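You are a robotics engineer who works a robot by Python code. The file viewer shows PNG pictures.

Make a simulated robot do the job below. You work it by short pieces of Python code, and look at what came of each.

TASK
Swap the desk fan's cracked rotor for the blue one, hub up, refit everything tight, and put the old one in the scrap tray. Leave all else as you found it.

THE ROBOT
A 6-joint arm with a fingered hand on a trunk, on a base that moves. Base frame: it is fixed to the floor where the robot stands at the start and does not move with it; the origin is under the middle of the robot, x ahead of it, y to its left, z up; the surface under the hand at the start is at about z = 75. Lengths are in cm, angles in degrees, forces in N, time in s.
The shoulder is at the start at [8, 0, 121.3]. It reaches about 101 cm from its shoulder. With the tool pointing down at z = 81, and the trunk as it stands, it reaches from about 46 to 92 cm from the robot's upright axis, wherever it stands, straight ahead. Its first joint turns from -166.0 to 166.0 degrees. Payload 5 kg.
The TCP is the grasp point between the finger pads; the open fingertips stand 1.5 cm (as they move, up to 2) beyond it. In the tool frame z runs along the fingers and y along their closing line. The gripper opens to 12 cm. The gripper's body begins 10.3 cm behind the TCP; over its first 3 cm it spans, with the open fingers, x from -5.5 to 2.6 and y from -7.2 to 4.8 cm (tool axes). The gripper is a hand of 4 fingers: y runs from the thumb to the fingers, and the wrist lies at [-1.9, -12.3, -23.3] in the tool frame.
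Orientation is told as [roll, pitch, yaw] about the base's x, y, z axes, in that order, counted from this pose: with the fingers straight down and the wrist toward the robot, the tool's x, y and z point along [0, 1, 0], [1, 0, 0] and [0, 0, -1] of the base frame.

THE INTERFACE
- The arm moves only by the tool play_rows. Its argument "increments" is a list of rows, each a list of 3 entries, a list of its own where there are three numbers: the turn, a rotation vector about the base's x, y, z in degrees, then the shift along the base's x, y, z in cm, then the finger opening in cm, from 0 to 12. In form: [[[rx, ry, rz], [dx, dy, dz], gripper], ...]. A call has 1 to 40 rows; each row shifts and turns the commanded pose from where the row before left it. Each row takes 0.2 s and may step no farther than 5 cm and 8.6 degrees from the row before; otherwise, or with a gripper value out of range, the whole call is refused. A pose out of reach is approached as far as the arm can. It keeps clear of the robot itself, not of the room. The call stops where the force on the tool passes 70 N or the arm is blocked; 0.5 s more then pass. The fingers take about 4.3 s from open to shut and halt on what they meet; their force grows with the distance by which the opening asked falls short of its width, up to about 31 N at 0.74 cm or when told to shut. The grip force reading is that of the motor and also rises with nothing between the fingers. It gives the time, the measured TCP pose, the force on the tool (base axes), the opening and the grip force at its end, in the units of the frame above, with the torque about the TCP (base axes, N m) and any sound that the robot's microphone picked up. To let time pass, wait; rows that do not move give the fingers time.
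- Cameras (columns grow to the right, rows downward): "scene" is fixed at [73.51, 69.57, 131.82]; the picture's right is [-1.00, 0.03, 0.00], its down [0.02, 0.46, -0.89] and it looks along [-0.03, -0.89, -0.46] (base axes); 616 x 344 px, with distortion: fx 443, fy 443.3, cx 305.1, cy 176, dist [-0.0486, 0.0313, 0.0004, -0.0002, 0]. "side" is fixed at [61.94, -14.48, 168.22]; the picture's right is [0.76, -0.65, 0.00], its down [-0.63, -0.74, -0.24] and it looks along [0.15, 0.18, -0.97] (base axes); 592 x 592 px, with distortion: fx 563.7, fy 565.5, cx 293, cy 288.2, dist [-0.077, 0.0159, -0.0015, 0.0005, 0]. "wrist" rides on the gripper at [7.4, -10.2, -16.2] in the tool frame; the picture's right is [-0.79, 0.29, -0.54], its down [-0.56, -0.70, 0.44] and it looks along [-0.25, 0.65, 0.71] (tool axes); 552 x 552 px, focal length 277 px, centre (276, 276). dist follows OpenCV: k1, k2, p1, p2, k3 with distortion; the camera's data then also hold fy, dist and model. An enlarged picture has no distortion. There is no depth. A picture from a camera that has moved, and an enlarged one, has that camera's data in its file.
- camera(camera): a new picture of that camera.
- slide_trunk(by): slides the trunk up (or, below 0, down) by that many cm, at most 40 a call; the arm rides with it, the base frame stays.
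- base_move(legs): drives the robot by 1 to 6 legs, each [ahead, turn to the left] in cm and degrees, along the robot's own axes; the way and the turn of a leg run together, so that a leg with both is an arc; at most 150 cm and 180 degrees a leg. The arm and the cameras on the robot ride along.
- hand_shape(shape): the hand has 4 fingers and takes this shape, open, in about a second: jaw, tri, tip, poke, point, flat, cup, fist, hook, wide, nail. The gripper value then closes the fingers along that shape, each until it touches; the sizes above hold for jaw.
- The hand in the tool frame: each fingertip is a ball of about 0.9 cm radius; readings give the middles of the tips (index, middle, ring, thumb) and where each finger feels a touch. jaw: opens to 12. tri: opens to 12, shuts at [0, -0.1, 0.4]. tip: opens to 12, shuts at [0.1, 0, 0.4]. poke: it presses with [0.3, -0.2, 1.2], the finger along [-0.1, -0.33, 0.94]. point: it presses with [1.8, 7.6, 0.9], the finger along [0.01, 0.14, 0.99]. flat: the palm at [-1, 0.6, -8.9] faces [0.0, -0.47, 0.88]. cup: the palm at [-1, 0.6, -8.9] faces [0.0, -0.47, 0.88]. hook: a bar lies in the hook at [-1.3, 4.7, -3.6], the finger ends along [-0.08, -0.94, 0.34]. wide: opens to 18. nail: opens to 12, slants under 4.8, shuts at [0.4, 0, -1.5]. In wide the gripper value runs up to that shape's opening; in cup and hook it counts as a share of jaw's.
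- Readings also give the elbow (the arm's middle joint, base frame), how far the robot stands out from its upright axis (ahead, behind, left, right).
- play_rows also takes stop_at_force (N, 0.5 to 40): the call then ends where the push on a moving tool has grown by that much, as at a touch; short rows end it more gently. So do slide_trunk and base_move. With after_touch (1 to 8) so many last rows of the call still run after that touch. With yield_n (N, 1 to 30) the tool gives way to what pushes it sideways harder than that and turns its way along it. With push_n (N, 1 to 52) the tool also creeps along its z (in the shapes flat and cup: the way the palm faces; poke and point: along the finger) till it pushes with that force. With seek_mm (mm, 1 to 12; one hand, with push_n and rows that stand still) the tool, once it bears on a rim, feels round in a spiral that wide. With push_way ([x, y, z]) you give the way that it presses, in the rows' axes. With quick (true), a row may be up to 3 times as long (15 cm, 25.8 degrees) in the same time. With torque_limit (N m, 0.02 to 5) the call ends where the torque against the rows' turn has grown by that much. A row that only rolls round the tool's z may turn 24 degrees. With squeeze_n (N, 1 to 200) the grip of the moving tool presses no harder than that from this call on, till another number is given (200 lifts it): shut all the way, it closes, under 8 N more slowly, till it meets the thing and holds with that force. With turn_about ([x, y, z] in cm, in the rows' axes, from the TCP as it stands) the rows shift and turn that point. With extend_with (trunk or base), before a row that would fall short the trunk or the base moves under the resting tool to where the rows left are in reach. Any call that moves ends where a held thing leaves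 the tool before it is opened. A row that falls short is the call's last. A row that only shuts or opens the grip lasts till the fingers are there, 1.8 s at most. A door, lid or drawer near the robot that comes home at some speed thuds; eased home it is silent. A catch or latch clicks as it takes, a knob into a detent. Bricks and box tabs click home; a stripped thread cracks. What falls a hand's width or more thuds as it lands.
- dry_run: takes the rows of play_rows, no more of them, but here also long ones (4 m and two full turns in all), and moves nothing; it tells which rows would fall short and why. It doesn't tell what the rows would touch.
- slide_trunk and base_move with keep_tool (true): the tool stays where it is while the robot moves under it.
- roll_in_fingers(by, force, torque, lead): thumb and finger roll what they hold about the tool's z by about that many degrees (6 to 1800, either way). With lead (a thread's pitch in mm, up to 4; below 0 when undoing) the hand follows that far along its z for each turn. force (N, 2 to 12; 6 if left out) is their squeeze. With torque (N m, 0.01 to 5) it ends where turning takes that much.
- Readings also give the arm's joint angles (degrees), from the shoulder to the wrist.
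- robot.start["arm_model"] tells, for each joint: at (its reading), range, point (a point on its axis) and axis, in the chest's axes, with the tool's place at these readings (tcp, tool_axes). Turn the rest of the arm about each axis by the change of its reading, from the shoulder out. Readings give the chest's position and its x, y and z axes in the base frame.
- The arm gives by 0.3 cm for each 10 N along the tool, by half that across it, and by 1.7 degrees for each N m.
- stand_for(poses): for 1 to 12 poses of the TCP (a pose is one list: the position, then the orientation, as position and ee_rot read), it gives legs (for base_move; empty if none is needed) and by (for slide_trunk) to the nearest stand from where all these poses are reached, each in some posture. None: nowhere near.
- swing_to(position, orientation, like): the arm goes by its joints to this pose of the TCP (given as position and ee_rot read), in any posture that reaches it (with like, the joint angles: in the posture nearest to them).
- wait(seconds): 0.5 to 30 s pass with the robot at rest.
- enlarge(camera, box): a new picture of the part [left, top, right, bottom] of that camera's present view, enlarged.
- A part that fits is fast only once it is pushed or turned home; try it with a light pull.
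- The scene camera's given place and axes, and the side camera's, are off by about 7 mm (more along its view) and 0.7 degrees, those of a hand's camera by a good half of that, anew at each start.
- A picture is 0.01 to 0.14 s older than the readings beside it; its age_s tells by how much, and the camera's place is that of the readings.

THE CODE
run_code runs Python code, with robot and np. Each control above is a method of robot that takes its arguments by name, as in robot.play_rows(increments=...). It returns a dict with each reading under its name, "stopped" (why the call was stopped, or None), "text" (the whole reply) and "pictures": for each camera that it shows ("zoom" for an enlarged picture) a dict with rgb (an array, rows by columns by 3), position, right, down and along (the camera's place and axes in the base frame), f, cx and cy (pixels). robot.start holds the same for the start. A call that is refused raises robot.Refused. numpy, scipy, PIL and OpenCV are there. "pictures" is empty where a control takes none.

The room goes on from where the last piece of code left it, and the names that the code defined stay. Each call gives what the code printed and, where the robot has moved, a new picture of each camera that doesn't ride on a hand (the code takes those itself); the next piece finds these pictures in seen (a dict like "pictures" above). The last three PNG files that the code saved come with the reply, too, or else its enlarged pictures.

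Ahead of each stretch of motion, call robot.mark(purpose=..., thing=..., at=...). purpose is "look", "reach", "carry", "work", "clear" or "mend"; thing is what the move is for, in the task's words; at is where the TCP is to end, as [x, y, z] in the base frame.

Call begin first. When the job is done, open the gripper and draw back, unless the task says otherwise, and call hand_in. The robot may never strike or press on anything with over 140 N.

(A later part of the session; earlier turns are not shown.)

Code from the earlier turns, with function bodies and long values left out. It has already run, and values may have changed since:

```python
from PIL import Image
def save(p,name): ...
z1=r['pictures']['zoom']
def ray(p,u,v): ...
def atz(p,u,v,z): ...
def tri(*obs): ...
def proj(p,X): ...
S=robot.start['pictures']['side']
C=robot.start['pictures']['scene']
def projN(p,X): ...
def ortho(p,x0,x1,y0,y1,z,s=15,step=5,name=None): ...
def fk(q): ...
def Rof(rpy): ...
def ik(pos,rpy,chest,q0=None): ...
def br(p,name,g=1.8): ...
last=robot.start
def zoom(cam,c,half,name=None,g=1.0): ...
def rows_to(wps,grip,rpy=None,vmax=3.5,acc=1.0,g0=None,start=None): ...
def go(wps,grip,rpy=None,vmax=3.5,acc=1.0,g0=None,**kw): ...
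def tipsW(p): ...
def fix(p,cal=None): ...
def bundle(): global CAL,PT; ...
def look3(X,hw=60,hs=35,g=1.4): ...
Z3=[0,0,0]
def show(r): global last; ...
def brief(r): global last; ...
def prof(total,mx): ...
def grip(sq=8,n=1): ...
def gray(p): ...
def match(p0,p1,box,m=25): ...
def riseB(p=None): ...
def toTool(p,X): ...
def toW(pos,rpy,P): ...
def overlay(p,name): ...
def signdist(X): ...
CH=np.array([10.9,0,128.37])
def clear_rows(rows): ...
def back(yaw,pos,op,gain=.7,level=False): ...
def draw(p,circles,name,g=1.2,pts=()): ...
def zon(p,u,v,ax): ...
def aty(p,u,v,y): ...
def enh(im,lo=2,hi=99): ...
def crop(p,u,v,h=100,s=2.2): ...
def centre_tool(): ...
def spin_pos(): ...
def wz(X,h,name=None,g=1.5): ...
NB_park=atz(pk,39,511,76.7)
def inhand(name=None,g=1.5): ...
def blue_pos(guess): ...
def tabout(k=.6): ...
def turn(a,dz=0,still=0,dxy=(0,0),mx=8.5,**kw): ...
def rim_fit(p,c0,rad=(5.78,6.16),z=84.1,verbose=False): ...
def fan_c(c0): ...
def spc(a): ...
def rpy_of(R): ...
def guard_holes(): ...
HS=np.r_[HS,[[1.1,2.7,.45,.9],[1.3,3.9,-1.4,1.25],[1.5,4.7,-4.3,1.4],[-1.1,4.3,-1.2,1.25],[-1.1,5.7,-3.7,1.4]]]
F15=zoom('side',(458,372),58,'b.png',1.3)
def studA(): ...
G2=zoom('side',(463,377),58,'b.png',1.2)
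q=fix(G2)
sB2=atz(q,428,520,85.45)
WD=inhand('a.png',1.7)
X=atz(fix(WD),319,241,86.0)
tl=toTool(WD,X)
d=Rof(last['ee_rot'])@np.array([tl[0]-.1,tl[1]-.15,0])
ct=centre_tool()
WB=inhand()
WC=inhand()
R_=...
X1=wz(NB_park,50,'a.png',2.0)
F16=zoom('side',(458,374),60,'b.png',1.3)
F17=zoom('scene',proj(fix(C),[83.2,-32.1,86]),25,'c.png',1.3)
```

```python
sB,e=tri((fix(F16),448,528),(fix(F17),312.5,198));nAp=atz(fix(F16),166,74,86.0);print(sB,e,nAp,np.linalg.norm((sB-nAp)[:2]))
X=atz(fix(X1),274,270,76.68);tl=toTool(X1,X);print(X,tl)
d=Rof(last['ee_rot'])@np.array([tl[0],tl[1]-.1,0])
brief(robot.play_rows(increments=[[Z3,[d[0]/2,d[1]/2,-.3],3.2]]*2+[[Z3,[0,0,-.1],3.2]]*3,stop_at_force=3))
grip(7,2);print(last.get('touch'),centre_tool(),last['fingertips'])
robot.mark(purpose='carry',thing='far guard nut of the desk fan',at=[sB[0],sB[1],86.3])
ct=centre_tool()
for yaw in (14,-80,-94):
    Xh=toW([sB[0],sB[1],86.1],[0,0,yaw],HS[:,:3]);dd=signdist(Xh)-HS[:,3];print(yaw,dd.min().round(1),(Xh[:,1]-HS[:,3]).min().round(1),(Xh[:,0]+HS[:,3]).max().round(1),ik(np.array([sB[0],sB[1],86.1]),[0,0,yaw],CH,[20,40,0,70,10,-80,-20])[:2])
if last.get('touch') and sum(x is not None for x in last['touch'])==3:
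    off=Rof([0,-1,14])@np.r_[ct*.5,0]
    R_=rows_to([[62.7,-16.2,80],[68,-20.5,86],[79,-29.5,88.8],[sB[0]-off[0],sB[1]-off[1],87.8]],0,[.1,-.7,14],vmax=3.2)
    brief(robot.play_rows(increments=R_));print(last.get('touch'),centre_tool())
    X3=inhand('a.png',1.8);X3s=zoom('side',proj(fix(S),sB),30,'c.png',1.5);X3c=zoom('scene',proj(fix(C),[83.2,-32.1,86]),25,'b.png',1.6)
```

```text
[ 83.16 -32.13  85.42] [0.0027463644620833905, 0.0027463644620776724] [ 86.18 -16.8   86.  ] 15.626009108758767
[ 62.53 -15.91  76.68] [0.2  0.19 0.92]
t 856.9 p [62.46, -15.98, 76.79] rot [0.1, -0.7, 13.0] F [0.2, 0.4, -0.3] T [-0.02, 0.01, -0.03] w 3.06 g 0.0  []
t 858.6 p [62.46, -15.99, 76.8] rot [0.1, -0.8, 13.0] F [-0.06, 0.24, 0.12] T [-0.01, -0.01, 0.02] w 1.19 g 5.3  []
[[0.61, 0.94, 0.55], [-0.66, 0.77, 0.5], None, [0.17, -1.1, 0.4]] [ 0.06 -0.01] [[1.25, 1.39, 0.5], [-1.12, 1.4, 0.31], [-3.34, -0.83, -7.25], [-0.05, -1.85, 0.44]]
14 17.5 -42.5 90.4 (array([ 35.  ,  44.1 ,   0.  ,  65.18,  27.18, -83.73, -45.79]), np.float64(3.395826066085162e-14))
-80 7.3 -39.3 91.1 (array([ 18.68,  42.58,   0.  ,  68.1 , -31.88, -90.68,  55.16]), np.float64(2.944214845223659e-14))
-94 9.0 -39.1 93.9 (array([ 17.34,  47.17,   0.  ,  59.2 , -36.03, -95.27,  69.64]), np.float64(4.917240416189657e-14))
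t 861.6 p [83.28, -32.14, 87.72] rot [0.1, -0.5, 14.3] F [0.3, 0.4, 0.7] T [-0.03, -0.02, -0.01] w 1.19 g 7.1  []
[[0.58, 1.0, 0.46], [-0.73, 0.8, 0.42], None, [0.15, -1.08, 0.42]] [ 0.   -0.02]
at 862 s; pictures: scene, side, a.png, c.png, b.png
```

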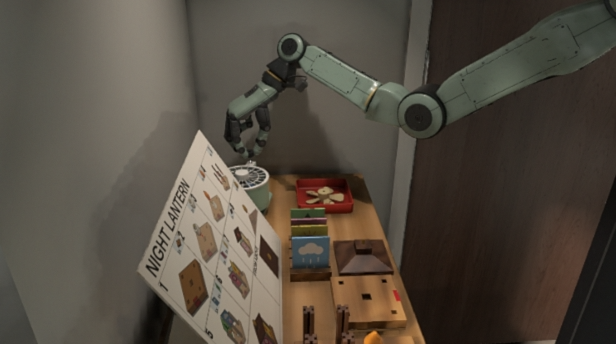

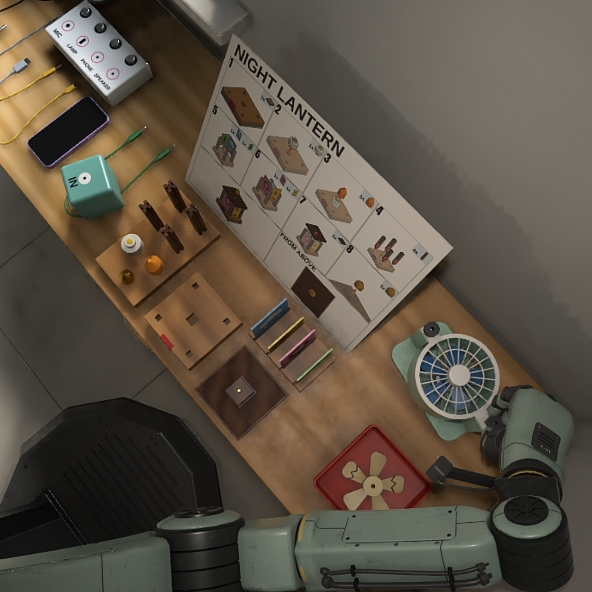

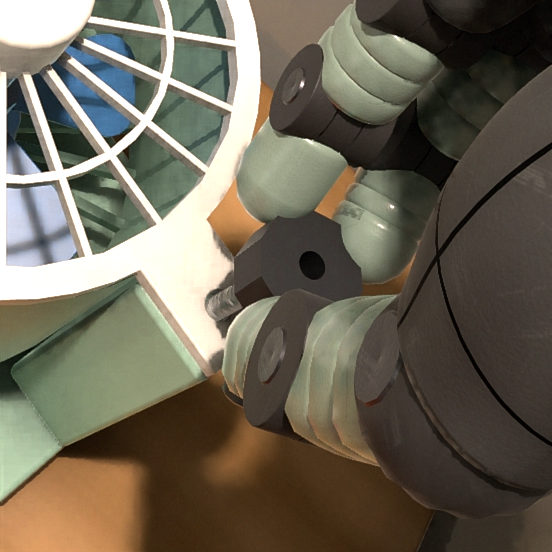

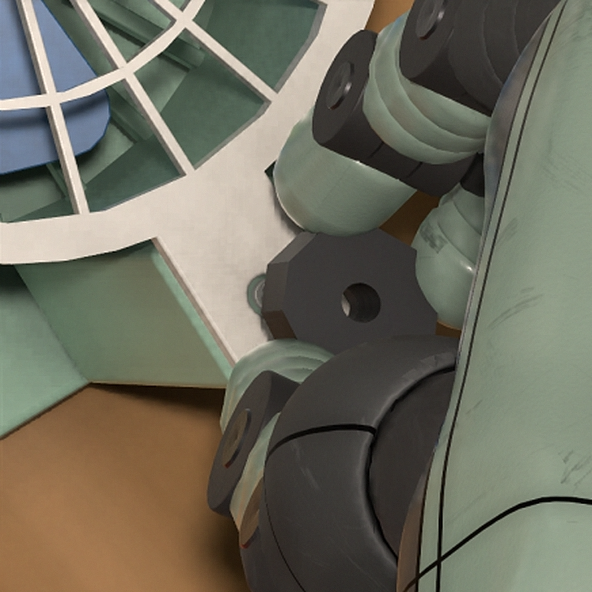

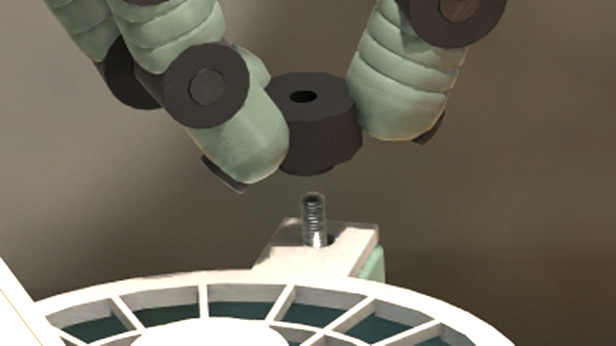

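```python
X,e=tri((fix(X3s),361,301),(fix(X3c),303,96));print(X,e,sB-X)
def nutB_pos():
    s=zoom('side',proj(fix(S),sB),30,'c.png',1.5);c=zoom('scene',proj(fix(C),[83.2,-32.1,86]),25,'b.png',1.6)
    m=match(X3s,s,(290,215,400,330),m=80);n=match(X3c,c,(275,65,345,120),m=90)
    X,e=tri((fix(s),361+m[0],301+m[1]),(fix(c),303+n[0],96+n[1]));print('nut',X,np.round(e,2),sB-X,round(m[2],2),round(n[2],2));return X
d=np.r_[(sB-X)[:2],87.15-X[2]]
brief(robot.play_rows(increments=[[Z3,(d/2).tolist(),0]]*2))
X=nutB_pos()
```

```text
[ 83.27 -32.35  87.59] [0.002884251394905256, 0.002884251394915852] [-0.1   0.21 -2.17]
t 862.3 p [83.24, -31.8, 87.26] rot [0.1, -0.4, 14.2] F [-1.0, -0.5, -0.4] T [0.03, 0.0, -0.01] w 1.19 g 6.3  []
nut [ 83.07 -31.97  87.11] [0. 0.] [ 0.1  -0.16 -1.69] 0.92 0.99
at 862 s; pictures: scene, side, c.png, b.png
```

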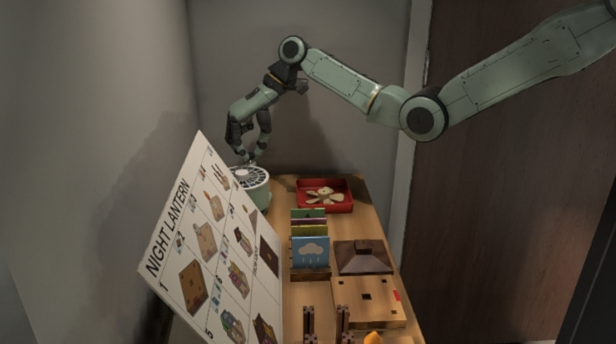

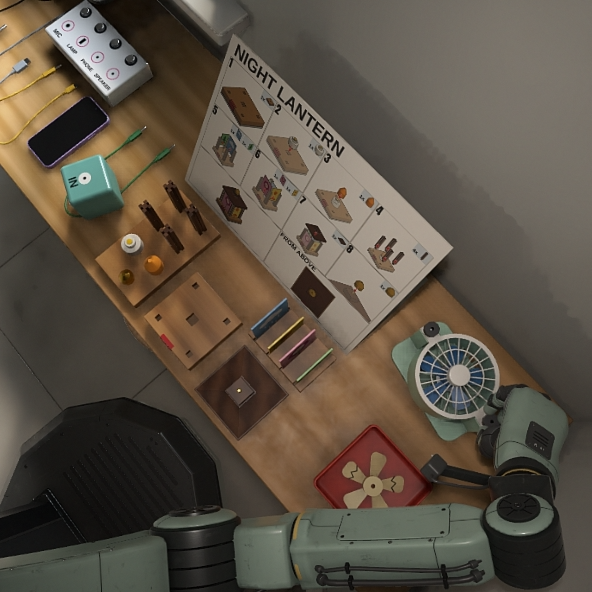

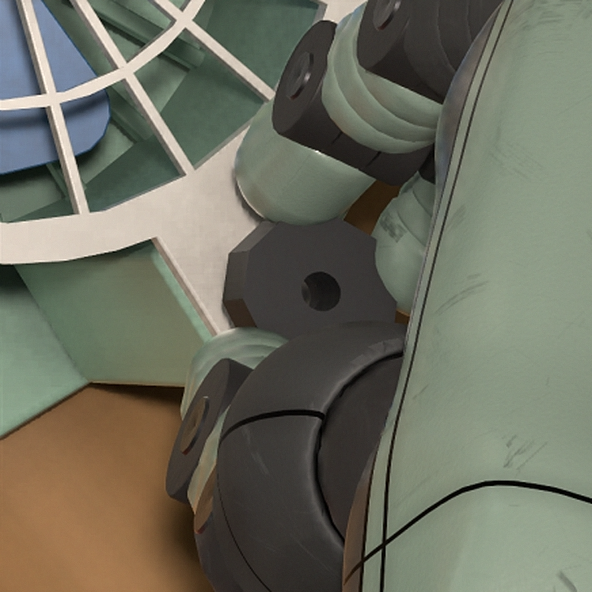

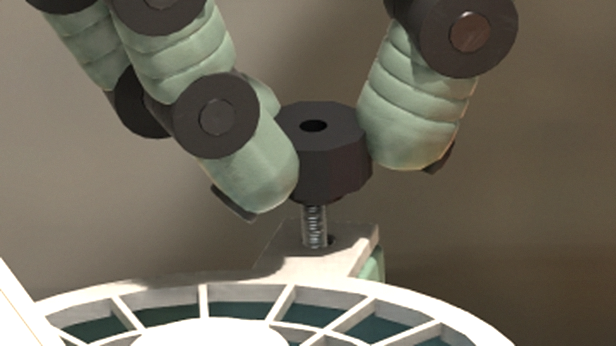

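```python
brief(robot.play_rows(increments=[[Z3,[.07,-.06,-.03],0]]))
X=nutB_pos()
```

```text
t 862.7 p [83.28, -31.91, 87.32] rot [0.1, -0.4, 14.2] F [-0.4, -0.6, -0.3] T [0.05, -0.02, 0.02] w 1.19 g 6.9  []
nut [ 83.18 -31.99  87.09] [0. 0.] [-0.02 -0.14 -1.67] 0.97 0.99
at 863 s; pictures: scene, side, c.png, b.png
```

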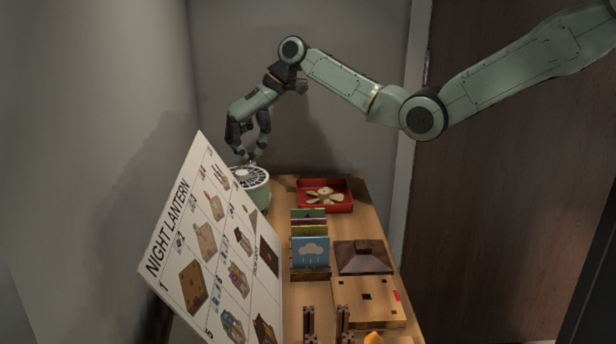

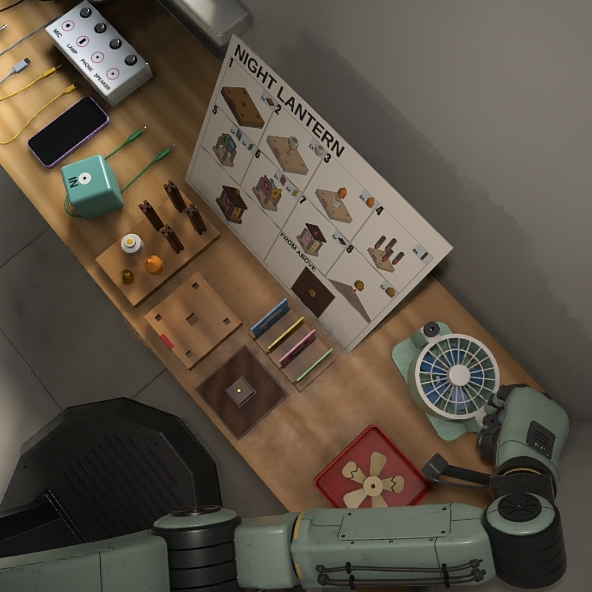

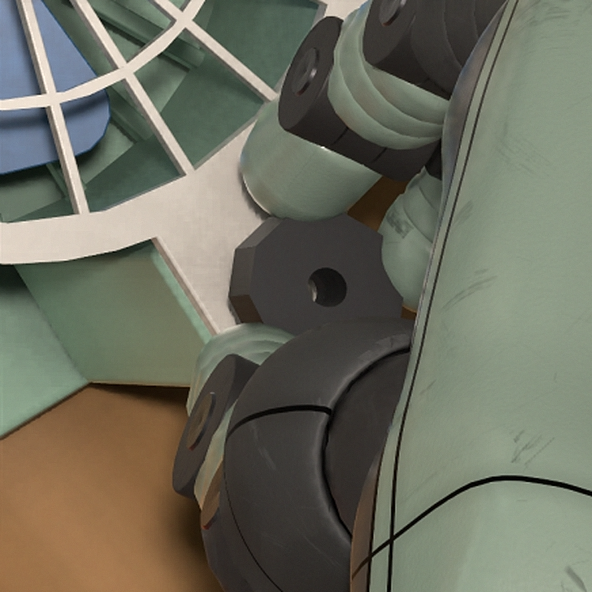

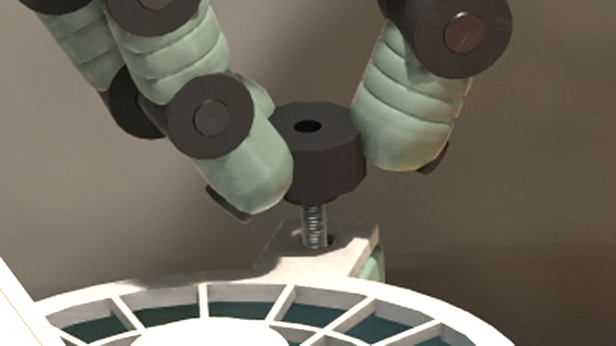

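```python
brief(robot.play_rows(increments=[[Z3,[.01,-.05,-.03],0]]*2+[[Z3,[0,0,-.1],0]]*10,stop_at_force=3.5));print(last.get('touch'))
X=nutB_pos()
```

```text
t 864.5 p [83.33, -32.07, 87.14] rot [0.1, -0.5, 14.2] F [0.2, 0.1, 1.1] T [0.02, 0.0, -0.01] w 1.22 g 7.7 STOP stopped in row 6: the force on the tool changed by as much as was aske []
[[0.59, 0.98, 0.49], [-0.89, 0.86, 0.36], None, [0.07, -0.98, 0.43]]
nut [ 83.3  -32.13  87.  ] [0.01 0.01] [-0.13  0.   -1.59] 0.94 0.98
at 865 s; pictures: scene, side, c.png, b.png
```

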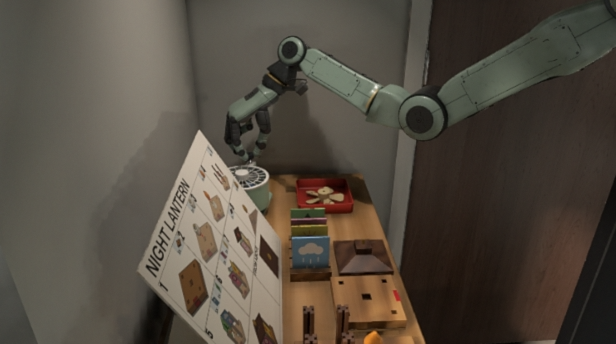

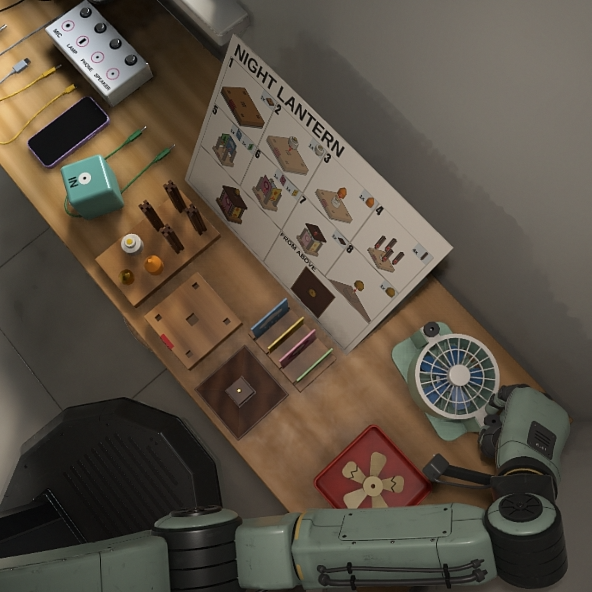

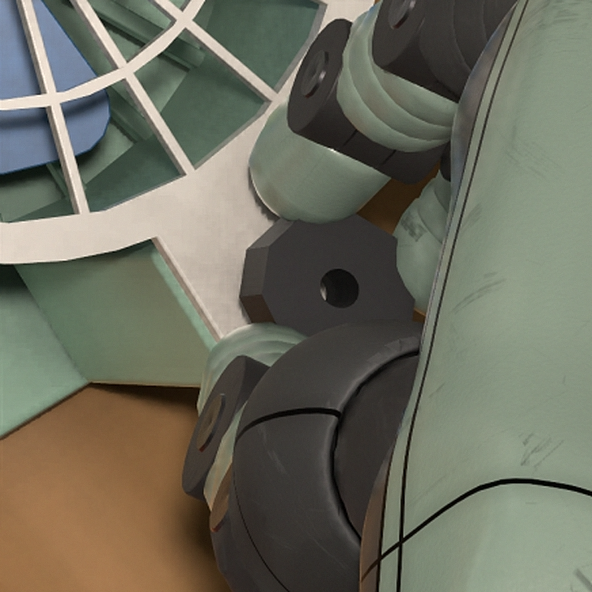

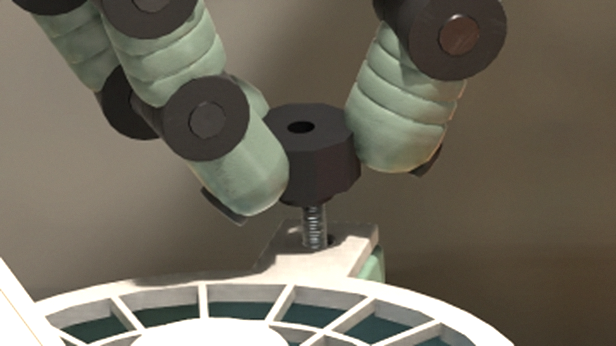

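```python
brief(robot.play_rows(increments=[[Z3,[-.04,0,-.02],0]]*2+[[Z3,[0,0,-.1],0]]*9,stop_at_force=4));print(last.get('touch'))
X=nutB_pos()
```

```text
t 867.0 p [83.07, -31.99, 86.45] rot [0.1, -0.5, 14.2] F [-0.3, 0.9, 1.5] T [0.02, -0.03, 0.02] w 1.18 g 6.9  []
[[0.62, 0.96, 0.42], [-0.79, 0.81, 0.5], None, [0.14, -0.97, 0.31]]
nut [ 83.09 -32.12  86.25] [0.03 0.03] [ 0.07 -0.02 -0.83] 0.85 0.94
at 867 s; pictures: scene, side, c.png, b.png
```

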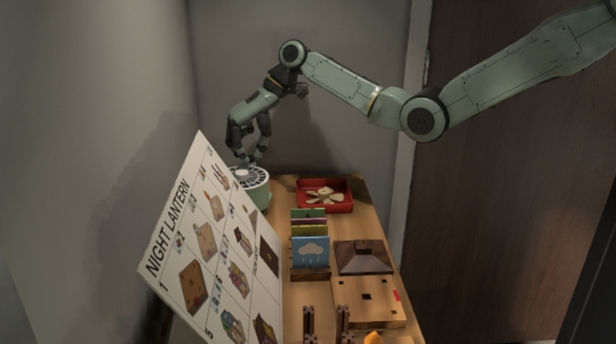

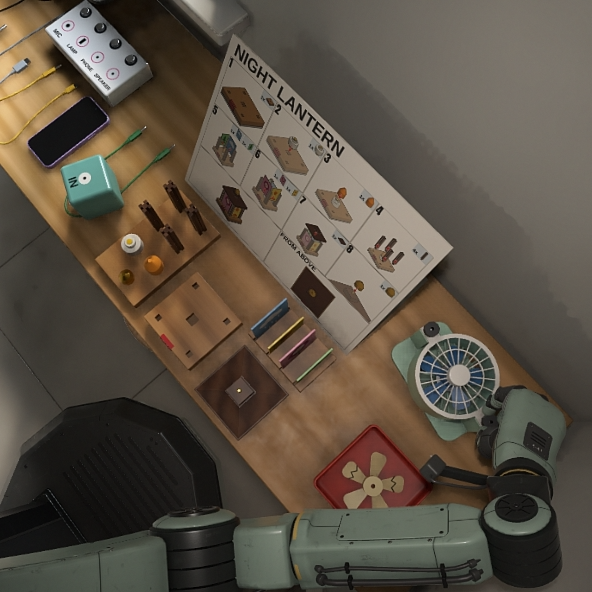

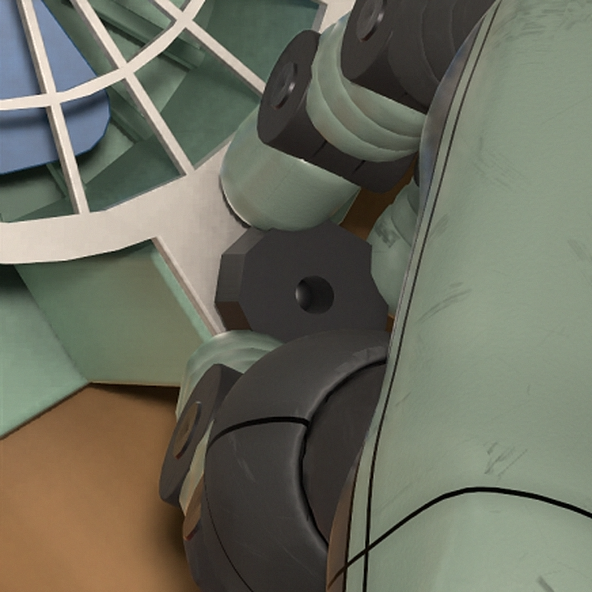

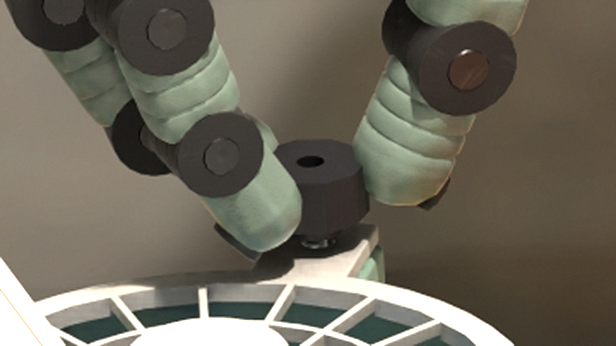

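```python
robot.mark(purpose='work',thing='far guard nut of the desk fan',at=[sB[0],sB[1],86.1])
SBs=proj(fix(S),sB);SBc=proj(fix(C),[83.2,-32.1,86])
TBs=zoom('side',SBs,30);TBc=zoom('scene',SBc,25)
def nutB2():
    s=zoom('side',SBs,30,'c.png',1.5);c=zoom('scene',SBc,25,'b.png',1.6)
    m=match(TBs,s,(284,264,344,324),m=60);n=match(TBc,c,(290,149,332,172),m=45)
    X,e=tri((fix(s),314+m[0],294+m[1]),(fix(c),310.5+n[0],160.5+n[1]));print('nut',X,np.round(e,2),round(m[2],2),round(n[2],2));return X,min(m[2],n[2])
turn(-104,-.15,dxy=(.05,0),torque_limit=.12);nB=104;cB=sB.copy()
for k in range(4):
    if last['stopped']: break
    back(14,[cB[0],cB[1]+.05,86.35-.03*k],3.5,gain=.9)
    X,sc=nutB2()
    if sc>.7 and np.linalg.norm((X-cB)[:2])<.6: cB=X
    grip(8);ct=centre_tool();print(nB,'centre',ct)
    if np.linalg.norm(ct)>.55: break
    turn(-104,-.1,turn_about=tabout(.5),torque_limit=.12);nB+=104
```

```text
t 870.1 p [83.25, -32.06, 86.23] rot [0.4, -0.9, -90.1] F [0.9, 0.7, 4.6] T [-0.02, 0.02, 0.02] w 1.08 g 7.1  []
t 873.8 p [83.17, -32.0, 85.95] rot [0.2, 0.1, 14.2] F [-0.1, 0.2, -0.1] T [-0.02, -0.01, 0.04] w 3.47 g 0.0  []
nut [ 83.04 -32.05  86.24] [0. 0.] 0.97 0.98
t 875.7 p [83.17, -32.02, 85.99] rot [0.3, 0.1, 14.1] F [0.22, 0.08, -0.01] T [0.02, -0.02, 0.0] w 1.36 g 5.5  []
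104 centre [ 0.08 -0.08]
t 879.6 p [82.98, -32.07, 85.99] rot [0.4, -0.3, -89.6] F [-0.2, 1.4, 2.4] T [0.17, -0.02, 0.03] w 1.48 g 8.6  []
t 882.8 p [83.1, -32.11, 86.1] rot [0.1, -0.3, 13.8] F [0.0, 0.9, 0.1] T [0.02, 0.0, 0.03] w 3.77 g 0.0  []
nut [ 83.04 -32.05  86.22] [0. 0.] 0.97 0.98
t 884.7 p [83.11, -32.03, 86.09] rot [0.2, -0.2, 13.4] F [1.12, 0.05, 0.19] T [0.01, -0.05, -0.02] w 1.53 g 8.0  []
208 centre [ 0.11 -0.01]
t 888.0 p [83.01, -32.06, 86.07] rot [0.3, -0.2, -90.5] F [-3.1, 2.9, 0.8] T [-0.02, -0.03, 0.0] w 1.43 g 8.6  []
t 891.2 p [83.01, -32.08, 86.08] rot [-0.1, 0.0, 14.4] F [0.9, -0.7, -0.3] T [0.02, 0.03, 0.0] w 3.52 g 0.0  []
nut [ 83.04 -32.05  86.19] [0. 0.] 0.94 0.98
t 892.9 p [83.12, -32.01, 86.2] rot [0.1, -0.1, 14.3] F [0.66, 0.04, 0.01] T [0.02, -0.02, 0.02] w 1.33 g 7.8  []
312 centre [-0.03  0.06]
t 896.1 p [83.17, -32.0, 86.15] rot [0.4, 0.0, -90.0] F [0.4, 0.9, 0.1] T [-0.01, 0.01, 0.01] w 1.39 g 8.3  []
t 899.3 p [82.98, -31.89, 85.96] rot [0.2, -0.1, 14.3] F [0.3, 0.0, -1.3] T [0.03, 0.01, 0.02] w 3.56 g 0.1  []
nut [ 83.04 -32.05  86.17] [0. 0.] 0.92 0.99
t 901.0 p [83.05, -32.04, 86.0] rot [0.3, -0.1, 14.2] F [0.79, 0.25, 0.11] T [0.01, 0.0, 0.01] w 1.41 g 8.1  []
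416 centre [0.03 0.07]
t 904.3 p [82.98, -31.95, 85.92] rot [0.4, -0.1, -90.0] F [1.8, -0.1, 2.4] T [0.01, 0.0, -0.02] w 1.62 g 7.7  []
at 904 s; pictures: scene, side, c.png, b.png
```

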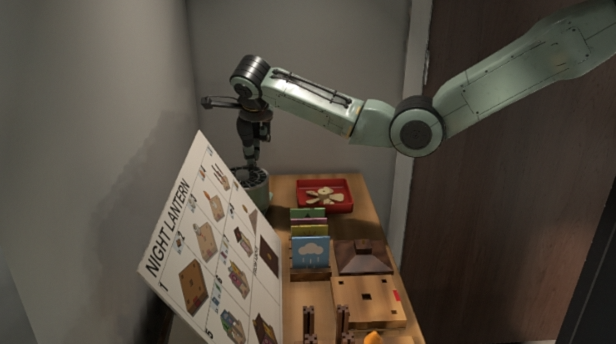

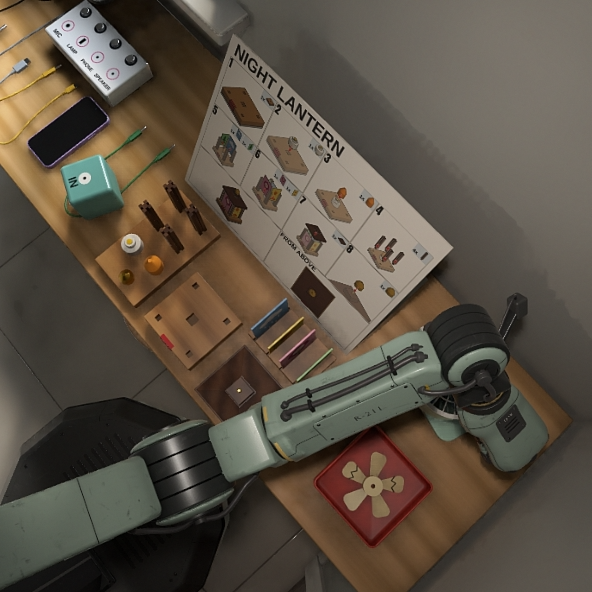

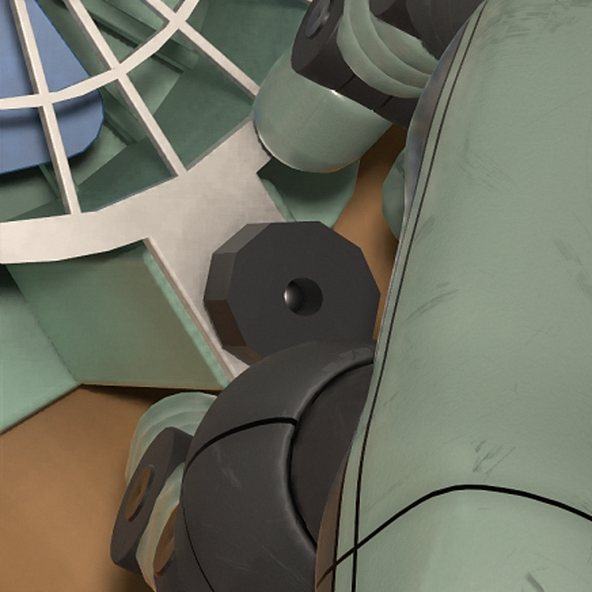

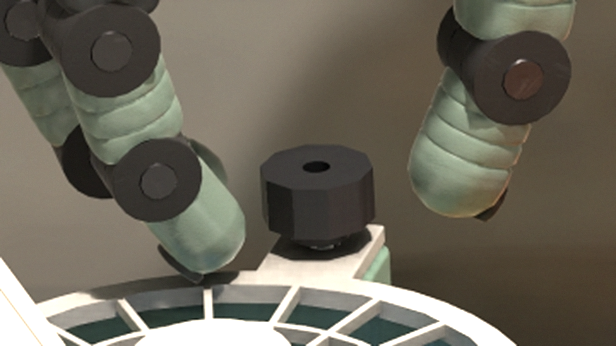

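```python
for k in range(8):
    fin=nB>1000
    back(14,[cB[0],cB[1]+.03,86.27],3.5,gain=.9)
    X,sc=nutB2()
    if sc>.7 and np.linalg.norm((X-cB)[:2])<.6: cB=X
    grip(16 if fin else 8,2 if fin else 1);ct=centre_tool();print(nB,'centre',ct)
    if np.linalg.norm(ct)>.55: break
    turn(-104,-.2 if fin else -.08,mx=5 if fin else 8.5,still=2 if fin else 0,turn_about=tabout(.5),torque_limit=.17 if fin else .1);nB+=14-last['ee_rot'][2]
    if last['stopped'] or last['wrist_torque'][2]>.085: break
print(nB,last.get('touch'),last['fingertips'])
WB=inhand('a.png',1.7)
```

```text
t 907.5 p [82.98, -31.87, 86.4] rot [-0.1, -0.2, 14.3] F [-0.3, 1.0, -0.8] T [-0.02, -0.01, 0.02] w 3.47 g 0.0  []
nut [ 82.99 -32.06  86.15] [0. 0.] 0.88 0.99
t 909.2 p [82.94, -31.87, 86.41] rot [0.1, -0.2, 14.1] F [-0.2, 0.05, 0.26] T [-0.01, -0.02, 0.01] w 0.99 g 5.7  []
520 centre [-0.03  0.01]
t 912.4 p [83.1, -32.03, 86.28] rot [0.3, -0.2, -89.9] F [2.2, 1.0, 2.4] T [0.01, 0.01, 0.05] w 1.02 g 7.6  []
t 915.6 p [82.91, -32.1, 86.14] rot [0.2, 0.0, 14.2] F [0.1, -0.3, 0.4] T [-0.05, 0.0, -0.01] w 3.55 g 0.2  []
nut [ 82.98 -32.06  86.13] [0. 0.] 0.83 0.99
t 917.5 p [82.84, -31.82, 86.03] rot [0.3, 0.1, 14.1] F [0.14, 0.15, 0.16] T [-0.03, 0.04, 0.02] w 1.37 g 5.8  []
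623.9 centre [0.02 0.03]
t 920.8 p [82.98, -31.86, 85.98] rot [0.2, -0.4, -90.2] F [2.8, 2.7, 0.3] T [0.07, -0.01, 0.0] w 1.22 g 8.1  []
t 924.0 p [82.97, -32.21, 86.24] rot [-0.1, 0.0, 14.2] F [0.2, 0.5, 0.4] T [0.02, 0.0, 0.01] w 3.52 g 0.0  []
nut [ 82.98 -32.06  86.1 ] [0. 0.] 0.8 0.99
t 925.7 p [83.0, -32.21, 86.27] rot [0.1, -0.1, 14.2] F [0.62, 0.05, -0.11] T [0.02, -0.01, 0.0] w 1.45 g 6.0  []
728.1 centre [ 0.19 -0.01]
t 928.8 p [82.78, -32.01, 86.22] rot [0.6, 0.0, -89.8] F [-3.1, 1.4, 0.9] T [0.02, 0.03, -0.01] w 1.37 g 8.2  []
t 932.0 p [82.97, -32.1, 86.23] rot [-0.2, 0.2, 14.2] F [0.4, 0.8, 0.0] T [0.0, -0.02, -0.01] w 3.53 g 0.0  []
nut [ 82.98 -32.06  86.08] [0. 0.] 0.76 0.99
t 933.9 p [82.95, -32.11, 86.26] rot [0.0, 0.0, 14.1] F [0.13, 0.02, 0.07] T [-0.02, -0.01, -0.01] w 1.28 g 5.6  []
831.9 centre [0.16 0.03]
t 937.2 p [82.86, -31.92, 86.14] rot [-0.1, -0.3, -89.9] F [-1.1, 1.2, 0.5] T [0.03, 0.04, 0.03] w 1.34 g 5.8  []
t 940.4 p [82.94, -31.99, 86.11] rot [-0.4, 0.1, 14.1] F [0.6, 0.0, 0.1] T [0.06, 0.02, 0.0] w 3.53 g 0.1  []
nut [ 82.99 -32.06  86.06] [0. 0.] 0.73 0.99
t 942.9 p [82.92, -31.95, 86.1] rot [-0.3, 0.0, 13.9] F [0.43, -0.05, 0.15] T [-0.04, -0.04, -0.05] w 1.4 g 6.3  []
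935.8 centre [-0.17 -0.09]
t 946.0 p [82.96, -32.02, 86.1] rot [0.0, -0.4, -90.4] F [-1.7, -2.0, 0.2] T [0.0, 0.0, -0.01] w 1.28 g 7.5  []
t 949.2 p [83.0, -32.04, 86.08] rot [-0.3, -0.1, 14.8] F [0.7, 0.2, 0.7] T [-0.03, 0.01, 0.01] w 3.54 g 0.2  []
nut [ 82.97 -32.08  86.04] [0. 0.] 0.7 0.99
t 951.1 p [82.98, -31.99, 86.06] rot [-0.2, 0.0, 14.6] F [0.2, 0.49, 0.08] T [0.03, 0.01, -0.02] w 1.24 g 13.4  []
1040.2 centre [-0.15 -0.06]
t 956.1 p [83.08, -32.18, 86.19] rot [0.0, -0.2, -89.8] F [-0.36, 0.36, 3.21] T [0.01, -0.03, 0.05] w 1.09 g 16.3  []
t 959.3 p [83.15, -32.04, 86.11] rot [-0.4, -0.2, 14.7] F [-0.9, 0.0, -0.1] T [-0.02, -0.04, 0.0] w 3.7 g 0.1  []
nut [ 83.15 -32.23  86.02] [0. 0.] 0.69 0.98
t 961.4 p [83.12, -32.05, 86.14] rot [-0.4, -0.2, 14.3] F [-0.22, -0.03, 0.22] T [-0.04, 0.01, -0.01] w 1.5 g 11.7  []
1144.0 centre [-0.11 -0.09]
t 966.4 p [83.21, -31.97, 85.97] rot [0.0, 0.0, -63.7] F [-0.4, 0.4, 1.1] T [-0.03, -0.02, 0.14] w 1.48 g 15.9 STOP stopped in row 17: the torque grew by the amount asked; the commanded  []
1221.7 [[0.68, 0.89, 0.43], [-0.73, 1.04, 0.38], None, [-0.16, -1.0, 0.32]] [[1.06, 1.25, 0.41], [-1.24, 1.37, 0.35], [-3.42, -0.51, -7.7], [-0.06, -1.69, 0.28]]
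at 966 s; pictures: scene, side, c.png, b.png, a.png
```

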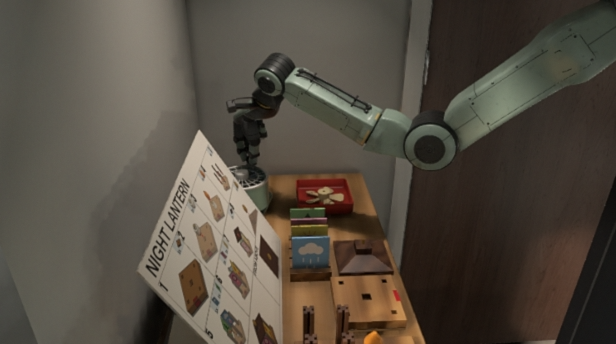

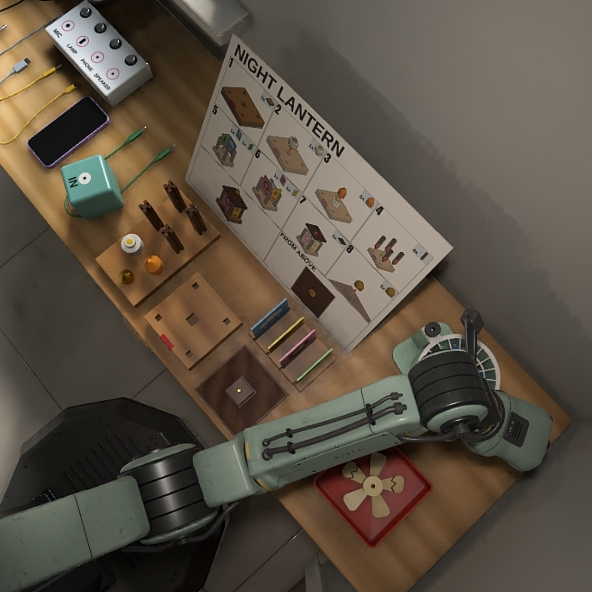

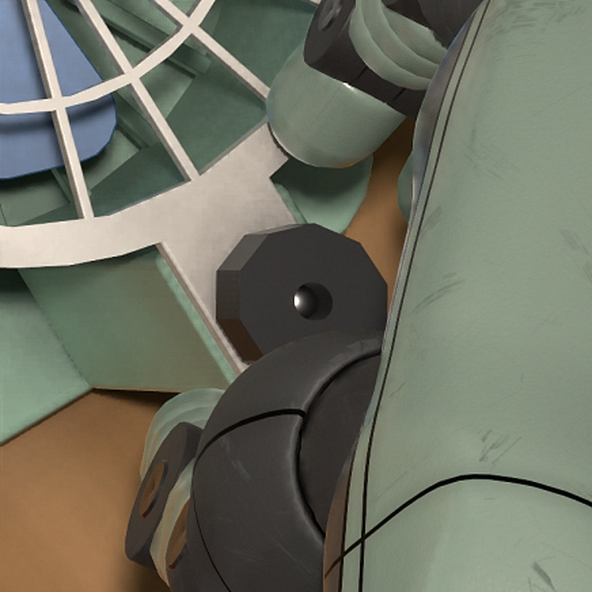

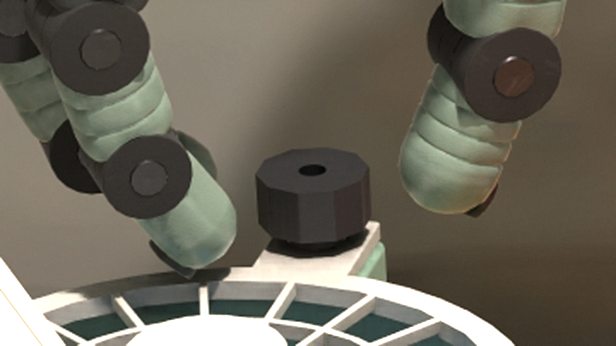

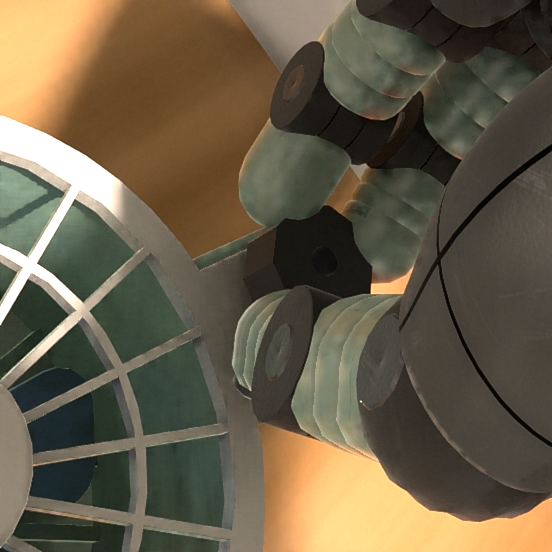

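```python
import inspect
W0=inhand('a.png')
robot.mark(purpose='work',thing='far guard nut',at=[83.2,-32.0,85.6])
r=brief(robot.play_rows(increments=[[[0,0,-3],[0,0,-.1],0]]*3+[[[0,0,-3],[0,0,-.02],0]]*4+[[Z3,Z3,0]]*2,squeeze_n=17,turn_about=tabout(.8),torque_limit=.09))
print(r['touch'])
W1=inhand('b.png')
z=zoom('side',(460,370),70,'c.png')
```

```text
t 968.1 p [83.26, -31.93, 85.95] rot [0.1, -0.4, -79.5] F [0.0, 1.4, 1.3] T [0.01, 0.0, 0.17] w 1.42 g 16.6 STOP stopped in row 7: the torque grew by the amount asked; the commanded p []
[[0.71, 0.86, 0.41], [-0.72, 1.04, 0.44], None, [0.03, -0.83, 0.28]]
at 968 s; pictures: scene, side, a.png, b.png, c.png
```

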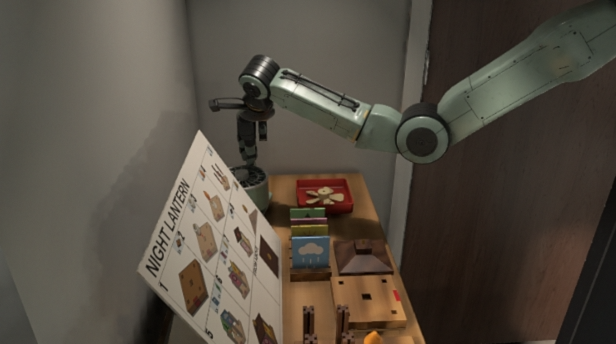

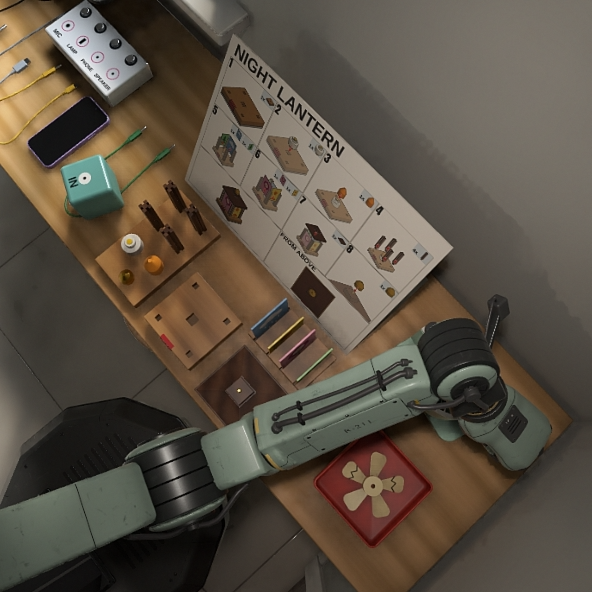

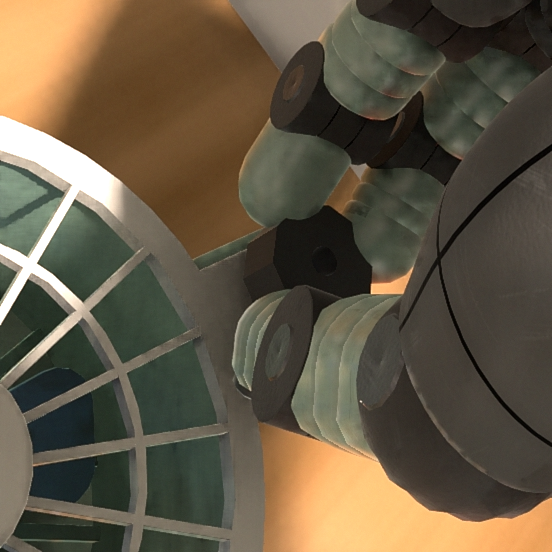

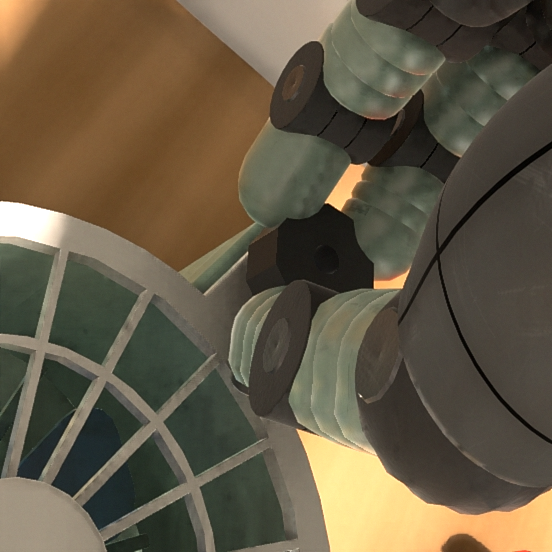

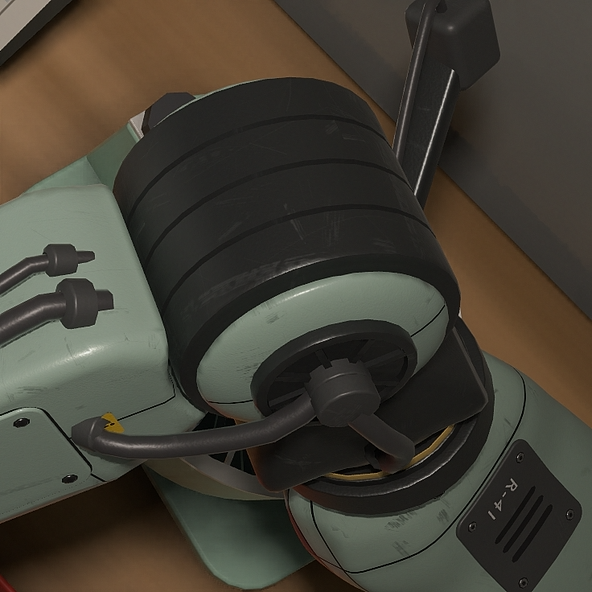

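```python
r=brief(robot.play_rows(increments=[[[0,0,-2.5],[0,0,-.02],0]]*4+[[Z3,Z3,0]]*2,squeeze_n=19,turn_about=tabout(.8),torque_limit=.12))
print(r['touch'],r['text'])
W2=inhand('a.png')
w=robot.camera(camera='wrist')['pictures']['wrist'];w['cam']='wrist';br(w,'b.png',1.3)
from PIL import Image
ims=[np.asarray(Image.fromarray(p['rgb']).crop((210,165,410,365)).resize((500,500),Image.LANCZOS)) for p in (W0,W1,W2)]
Image.fromarray((255*(np.hstack(ims)/255)**.5).astype('uint8')).save('c.png')
```

```text
t 970.6 p [83.39, -31.97, 85.95] rot [0.2, -0.3, -89.4] F [-1.23, 0.09, 4.15] T [-0.05, -0.01, 0.25] w 1.36 g 18.7  []
[[0.73, 0.83, 0.41], [-0.79, 1.0, 0.46], None, [0.01, -0.94, 0.36]] t: 970.6
position: [83.39, -31.97, 85.95]
ee_rot: [0.2, -0.3, -89.4]
ft_force: [-1.6, 0.2, 3.7]
mean force: [-1.23, 0.09, 4.15]
wrist_torque: [-0.05, -0.01, 0.25]
width: 1.36
grasp_force: 18.7
shape: tri
fingertips: [[1.06, 1.25, 0.41], [-1.1, 1.55, 0.4], [-3.42, -0.51, -7.7], [-0.1, -1.6, 0.23]]
touch: [[0.73, 0.83, 0.41], [-0.79, 1.0, 0.46], -, [0.01, -0.94, 0.36]]
joint angles: [17.4, 45.4, 0.0, 62.2, -35.2, -93.2, 65.4]
elbow: [48.84, -9.66, 102.55]
joints allow a turn about the tool's z of: [30.0, -140.0]
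trunk travel left (down, up): [-56.3, 27.7]
robot x, y, heading: [10.7, -0.1, -0.2]
stands out: [81.3, 29.6, 33.8, 38.4]
chest position: [10.78, 0.07, 128.38]
chest axes: [[1.0, -0.0001, 0.0004], [0.0001, 1.0, -0.0001], [-0.0004, 0.0001, 1.0]]
at 971 s; pictures: scene, side, a.png, b.png, c.png
```

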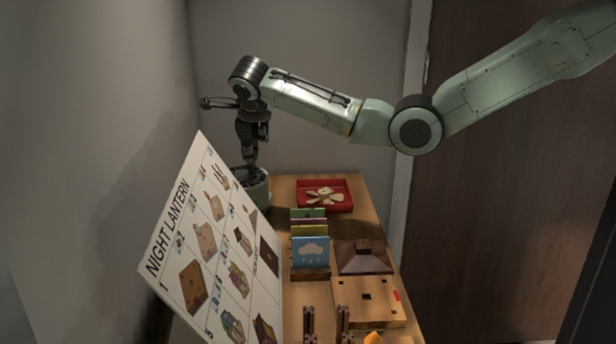

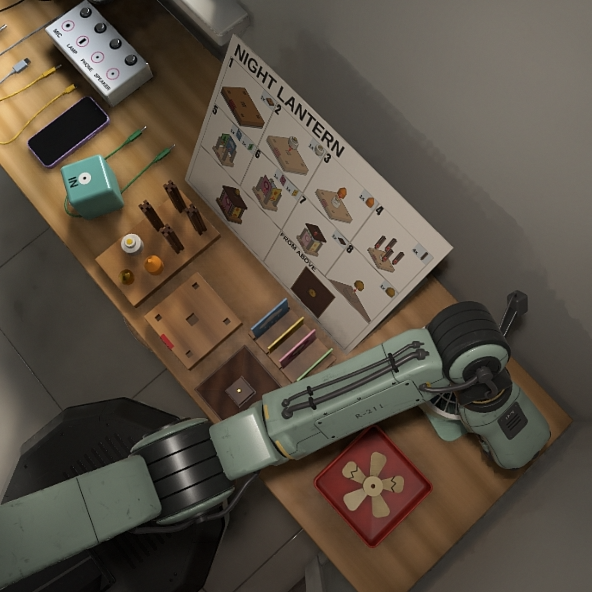

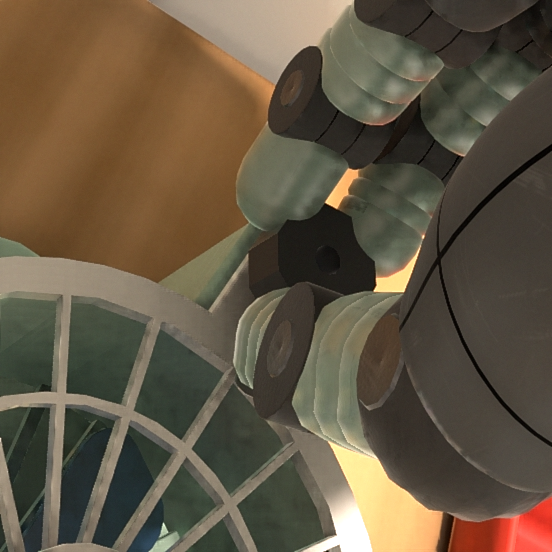

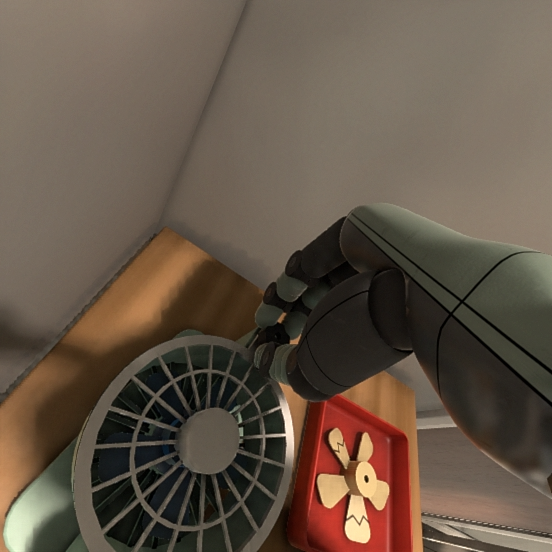

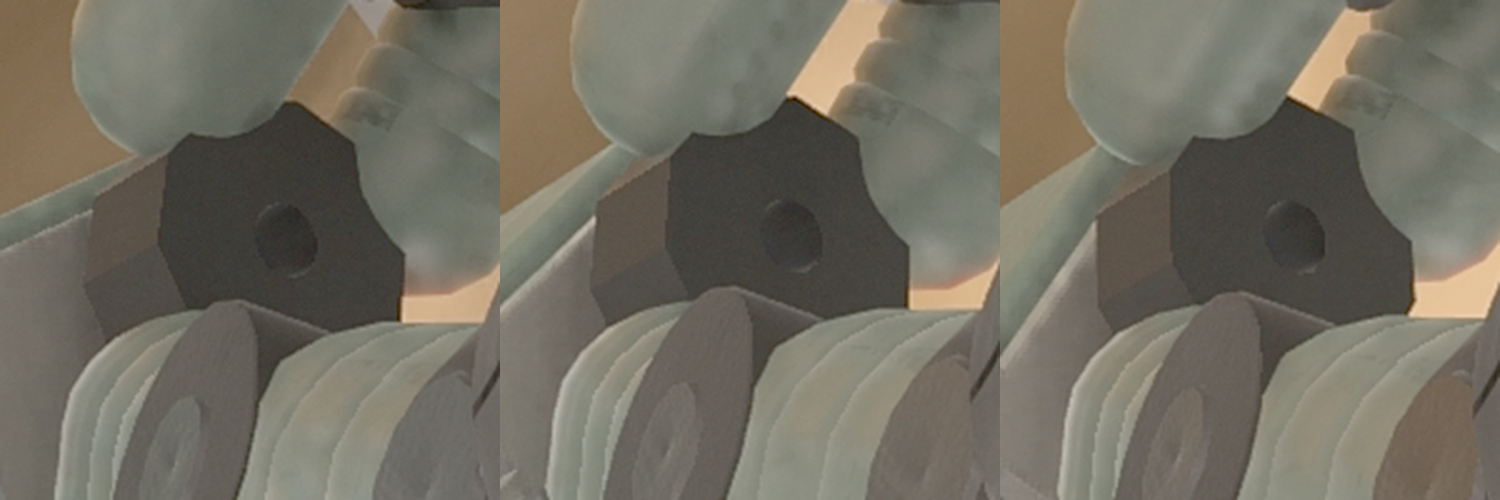

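```python
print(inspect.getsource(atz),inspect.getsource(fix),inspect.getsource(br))
br(z1,'a.png',1.2)
wf=zoom('wrist',(150,430),125,'b.png',1.4)
print(z1.keys())
w['tcp']=np.array(last['position']);w['rpy']=np.array(last['ee_rot'])
for z_ in (84.5,85,85.5): print(atz(fix(w),210,441,z_))
zs=robot.enlarge(camera='side',box=[385,295,535,445])['pictures']['zoom'];br(zs,'c.png',1.2)
```

```text
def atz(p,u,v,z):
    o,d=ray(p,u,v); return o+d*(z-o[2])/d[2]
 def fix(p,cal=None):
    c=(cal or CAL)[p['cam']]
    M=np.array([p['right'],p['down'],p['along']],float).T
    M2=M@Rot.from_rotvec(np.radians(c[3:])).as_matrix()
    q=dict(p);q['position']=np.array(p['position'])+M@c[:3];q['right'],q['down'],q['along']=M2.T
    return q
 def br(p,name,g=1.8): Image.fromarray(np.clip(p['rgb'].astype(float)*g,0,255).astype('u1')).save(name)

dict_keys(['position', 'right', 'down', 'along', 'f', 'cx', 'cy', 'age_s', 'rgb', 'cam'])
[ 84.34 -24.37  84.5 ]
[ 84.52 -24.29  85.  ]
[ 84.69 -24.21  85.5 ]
at 971 s; pictures: a.png, b.png, c.png
```

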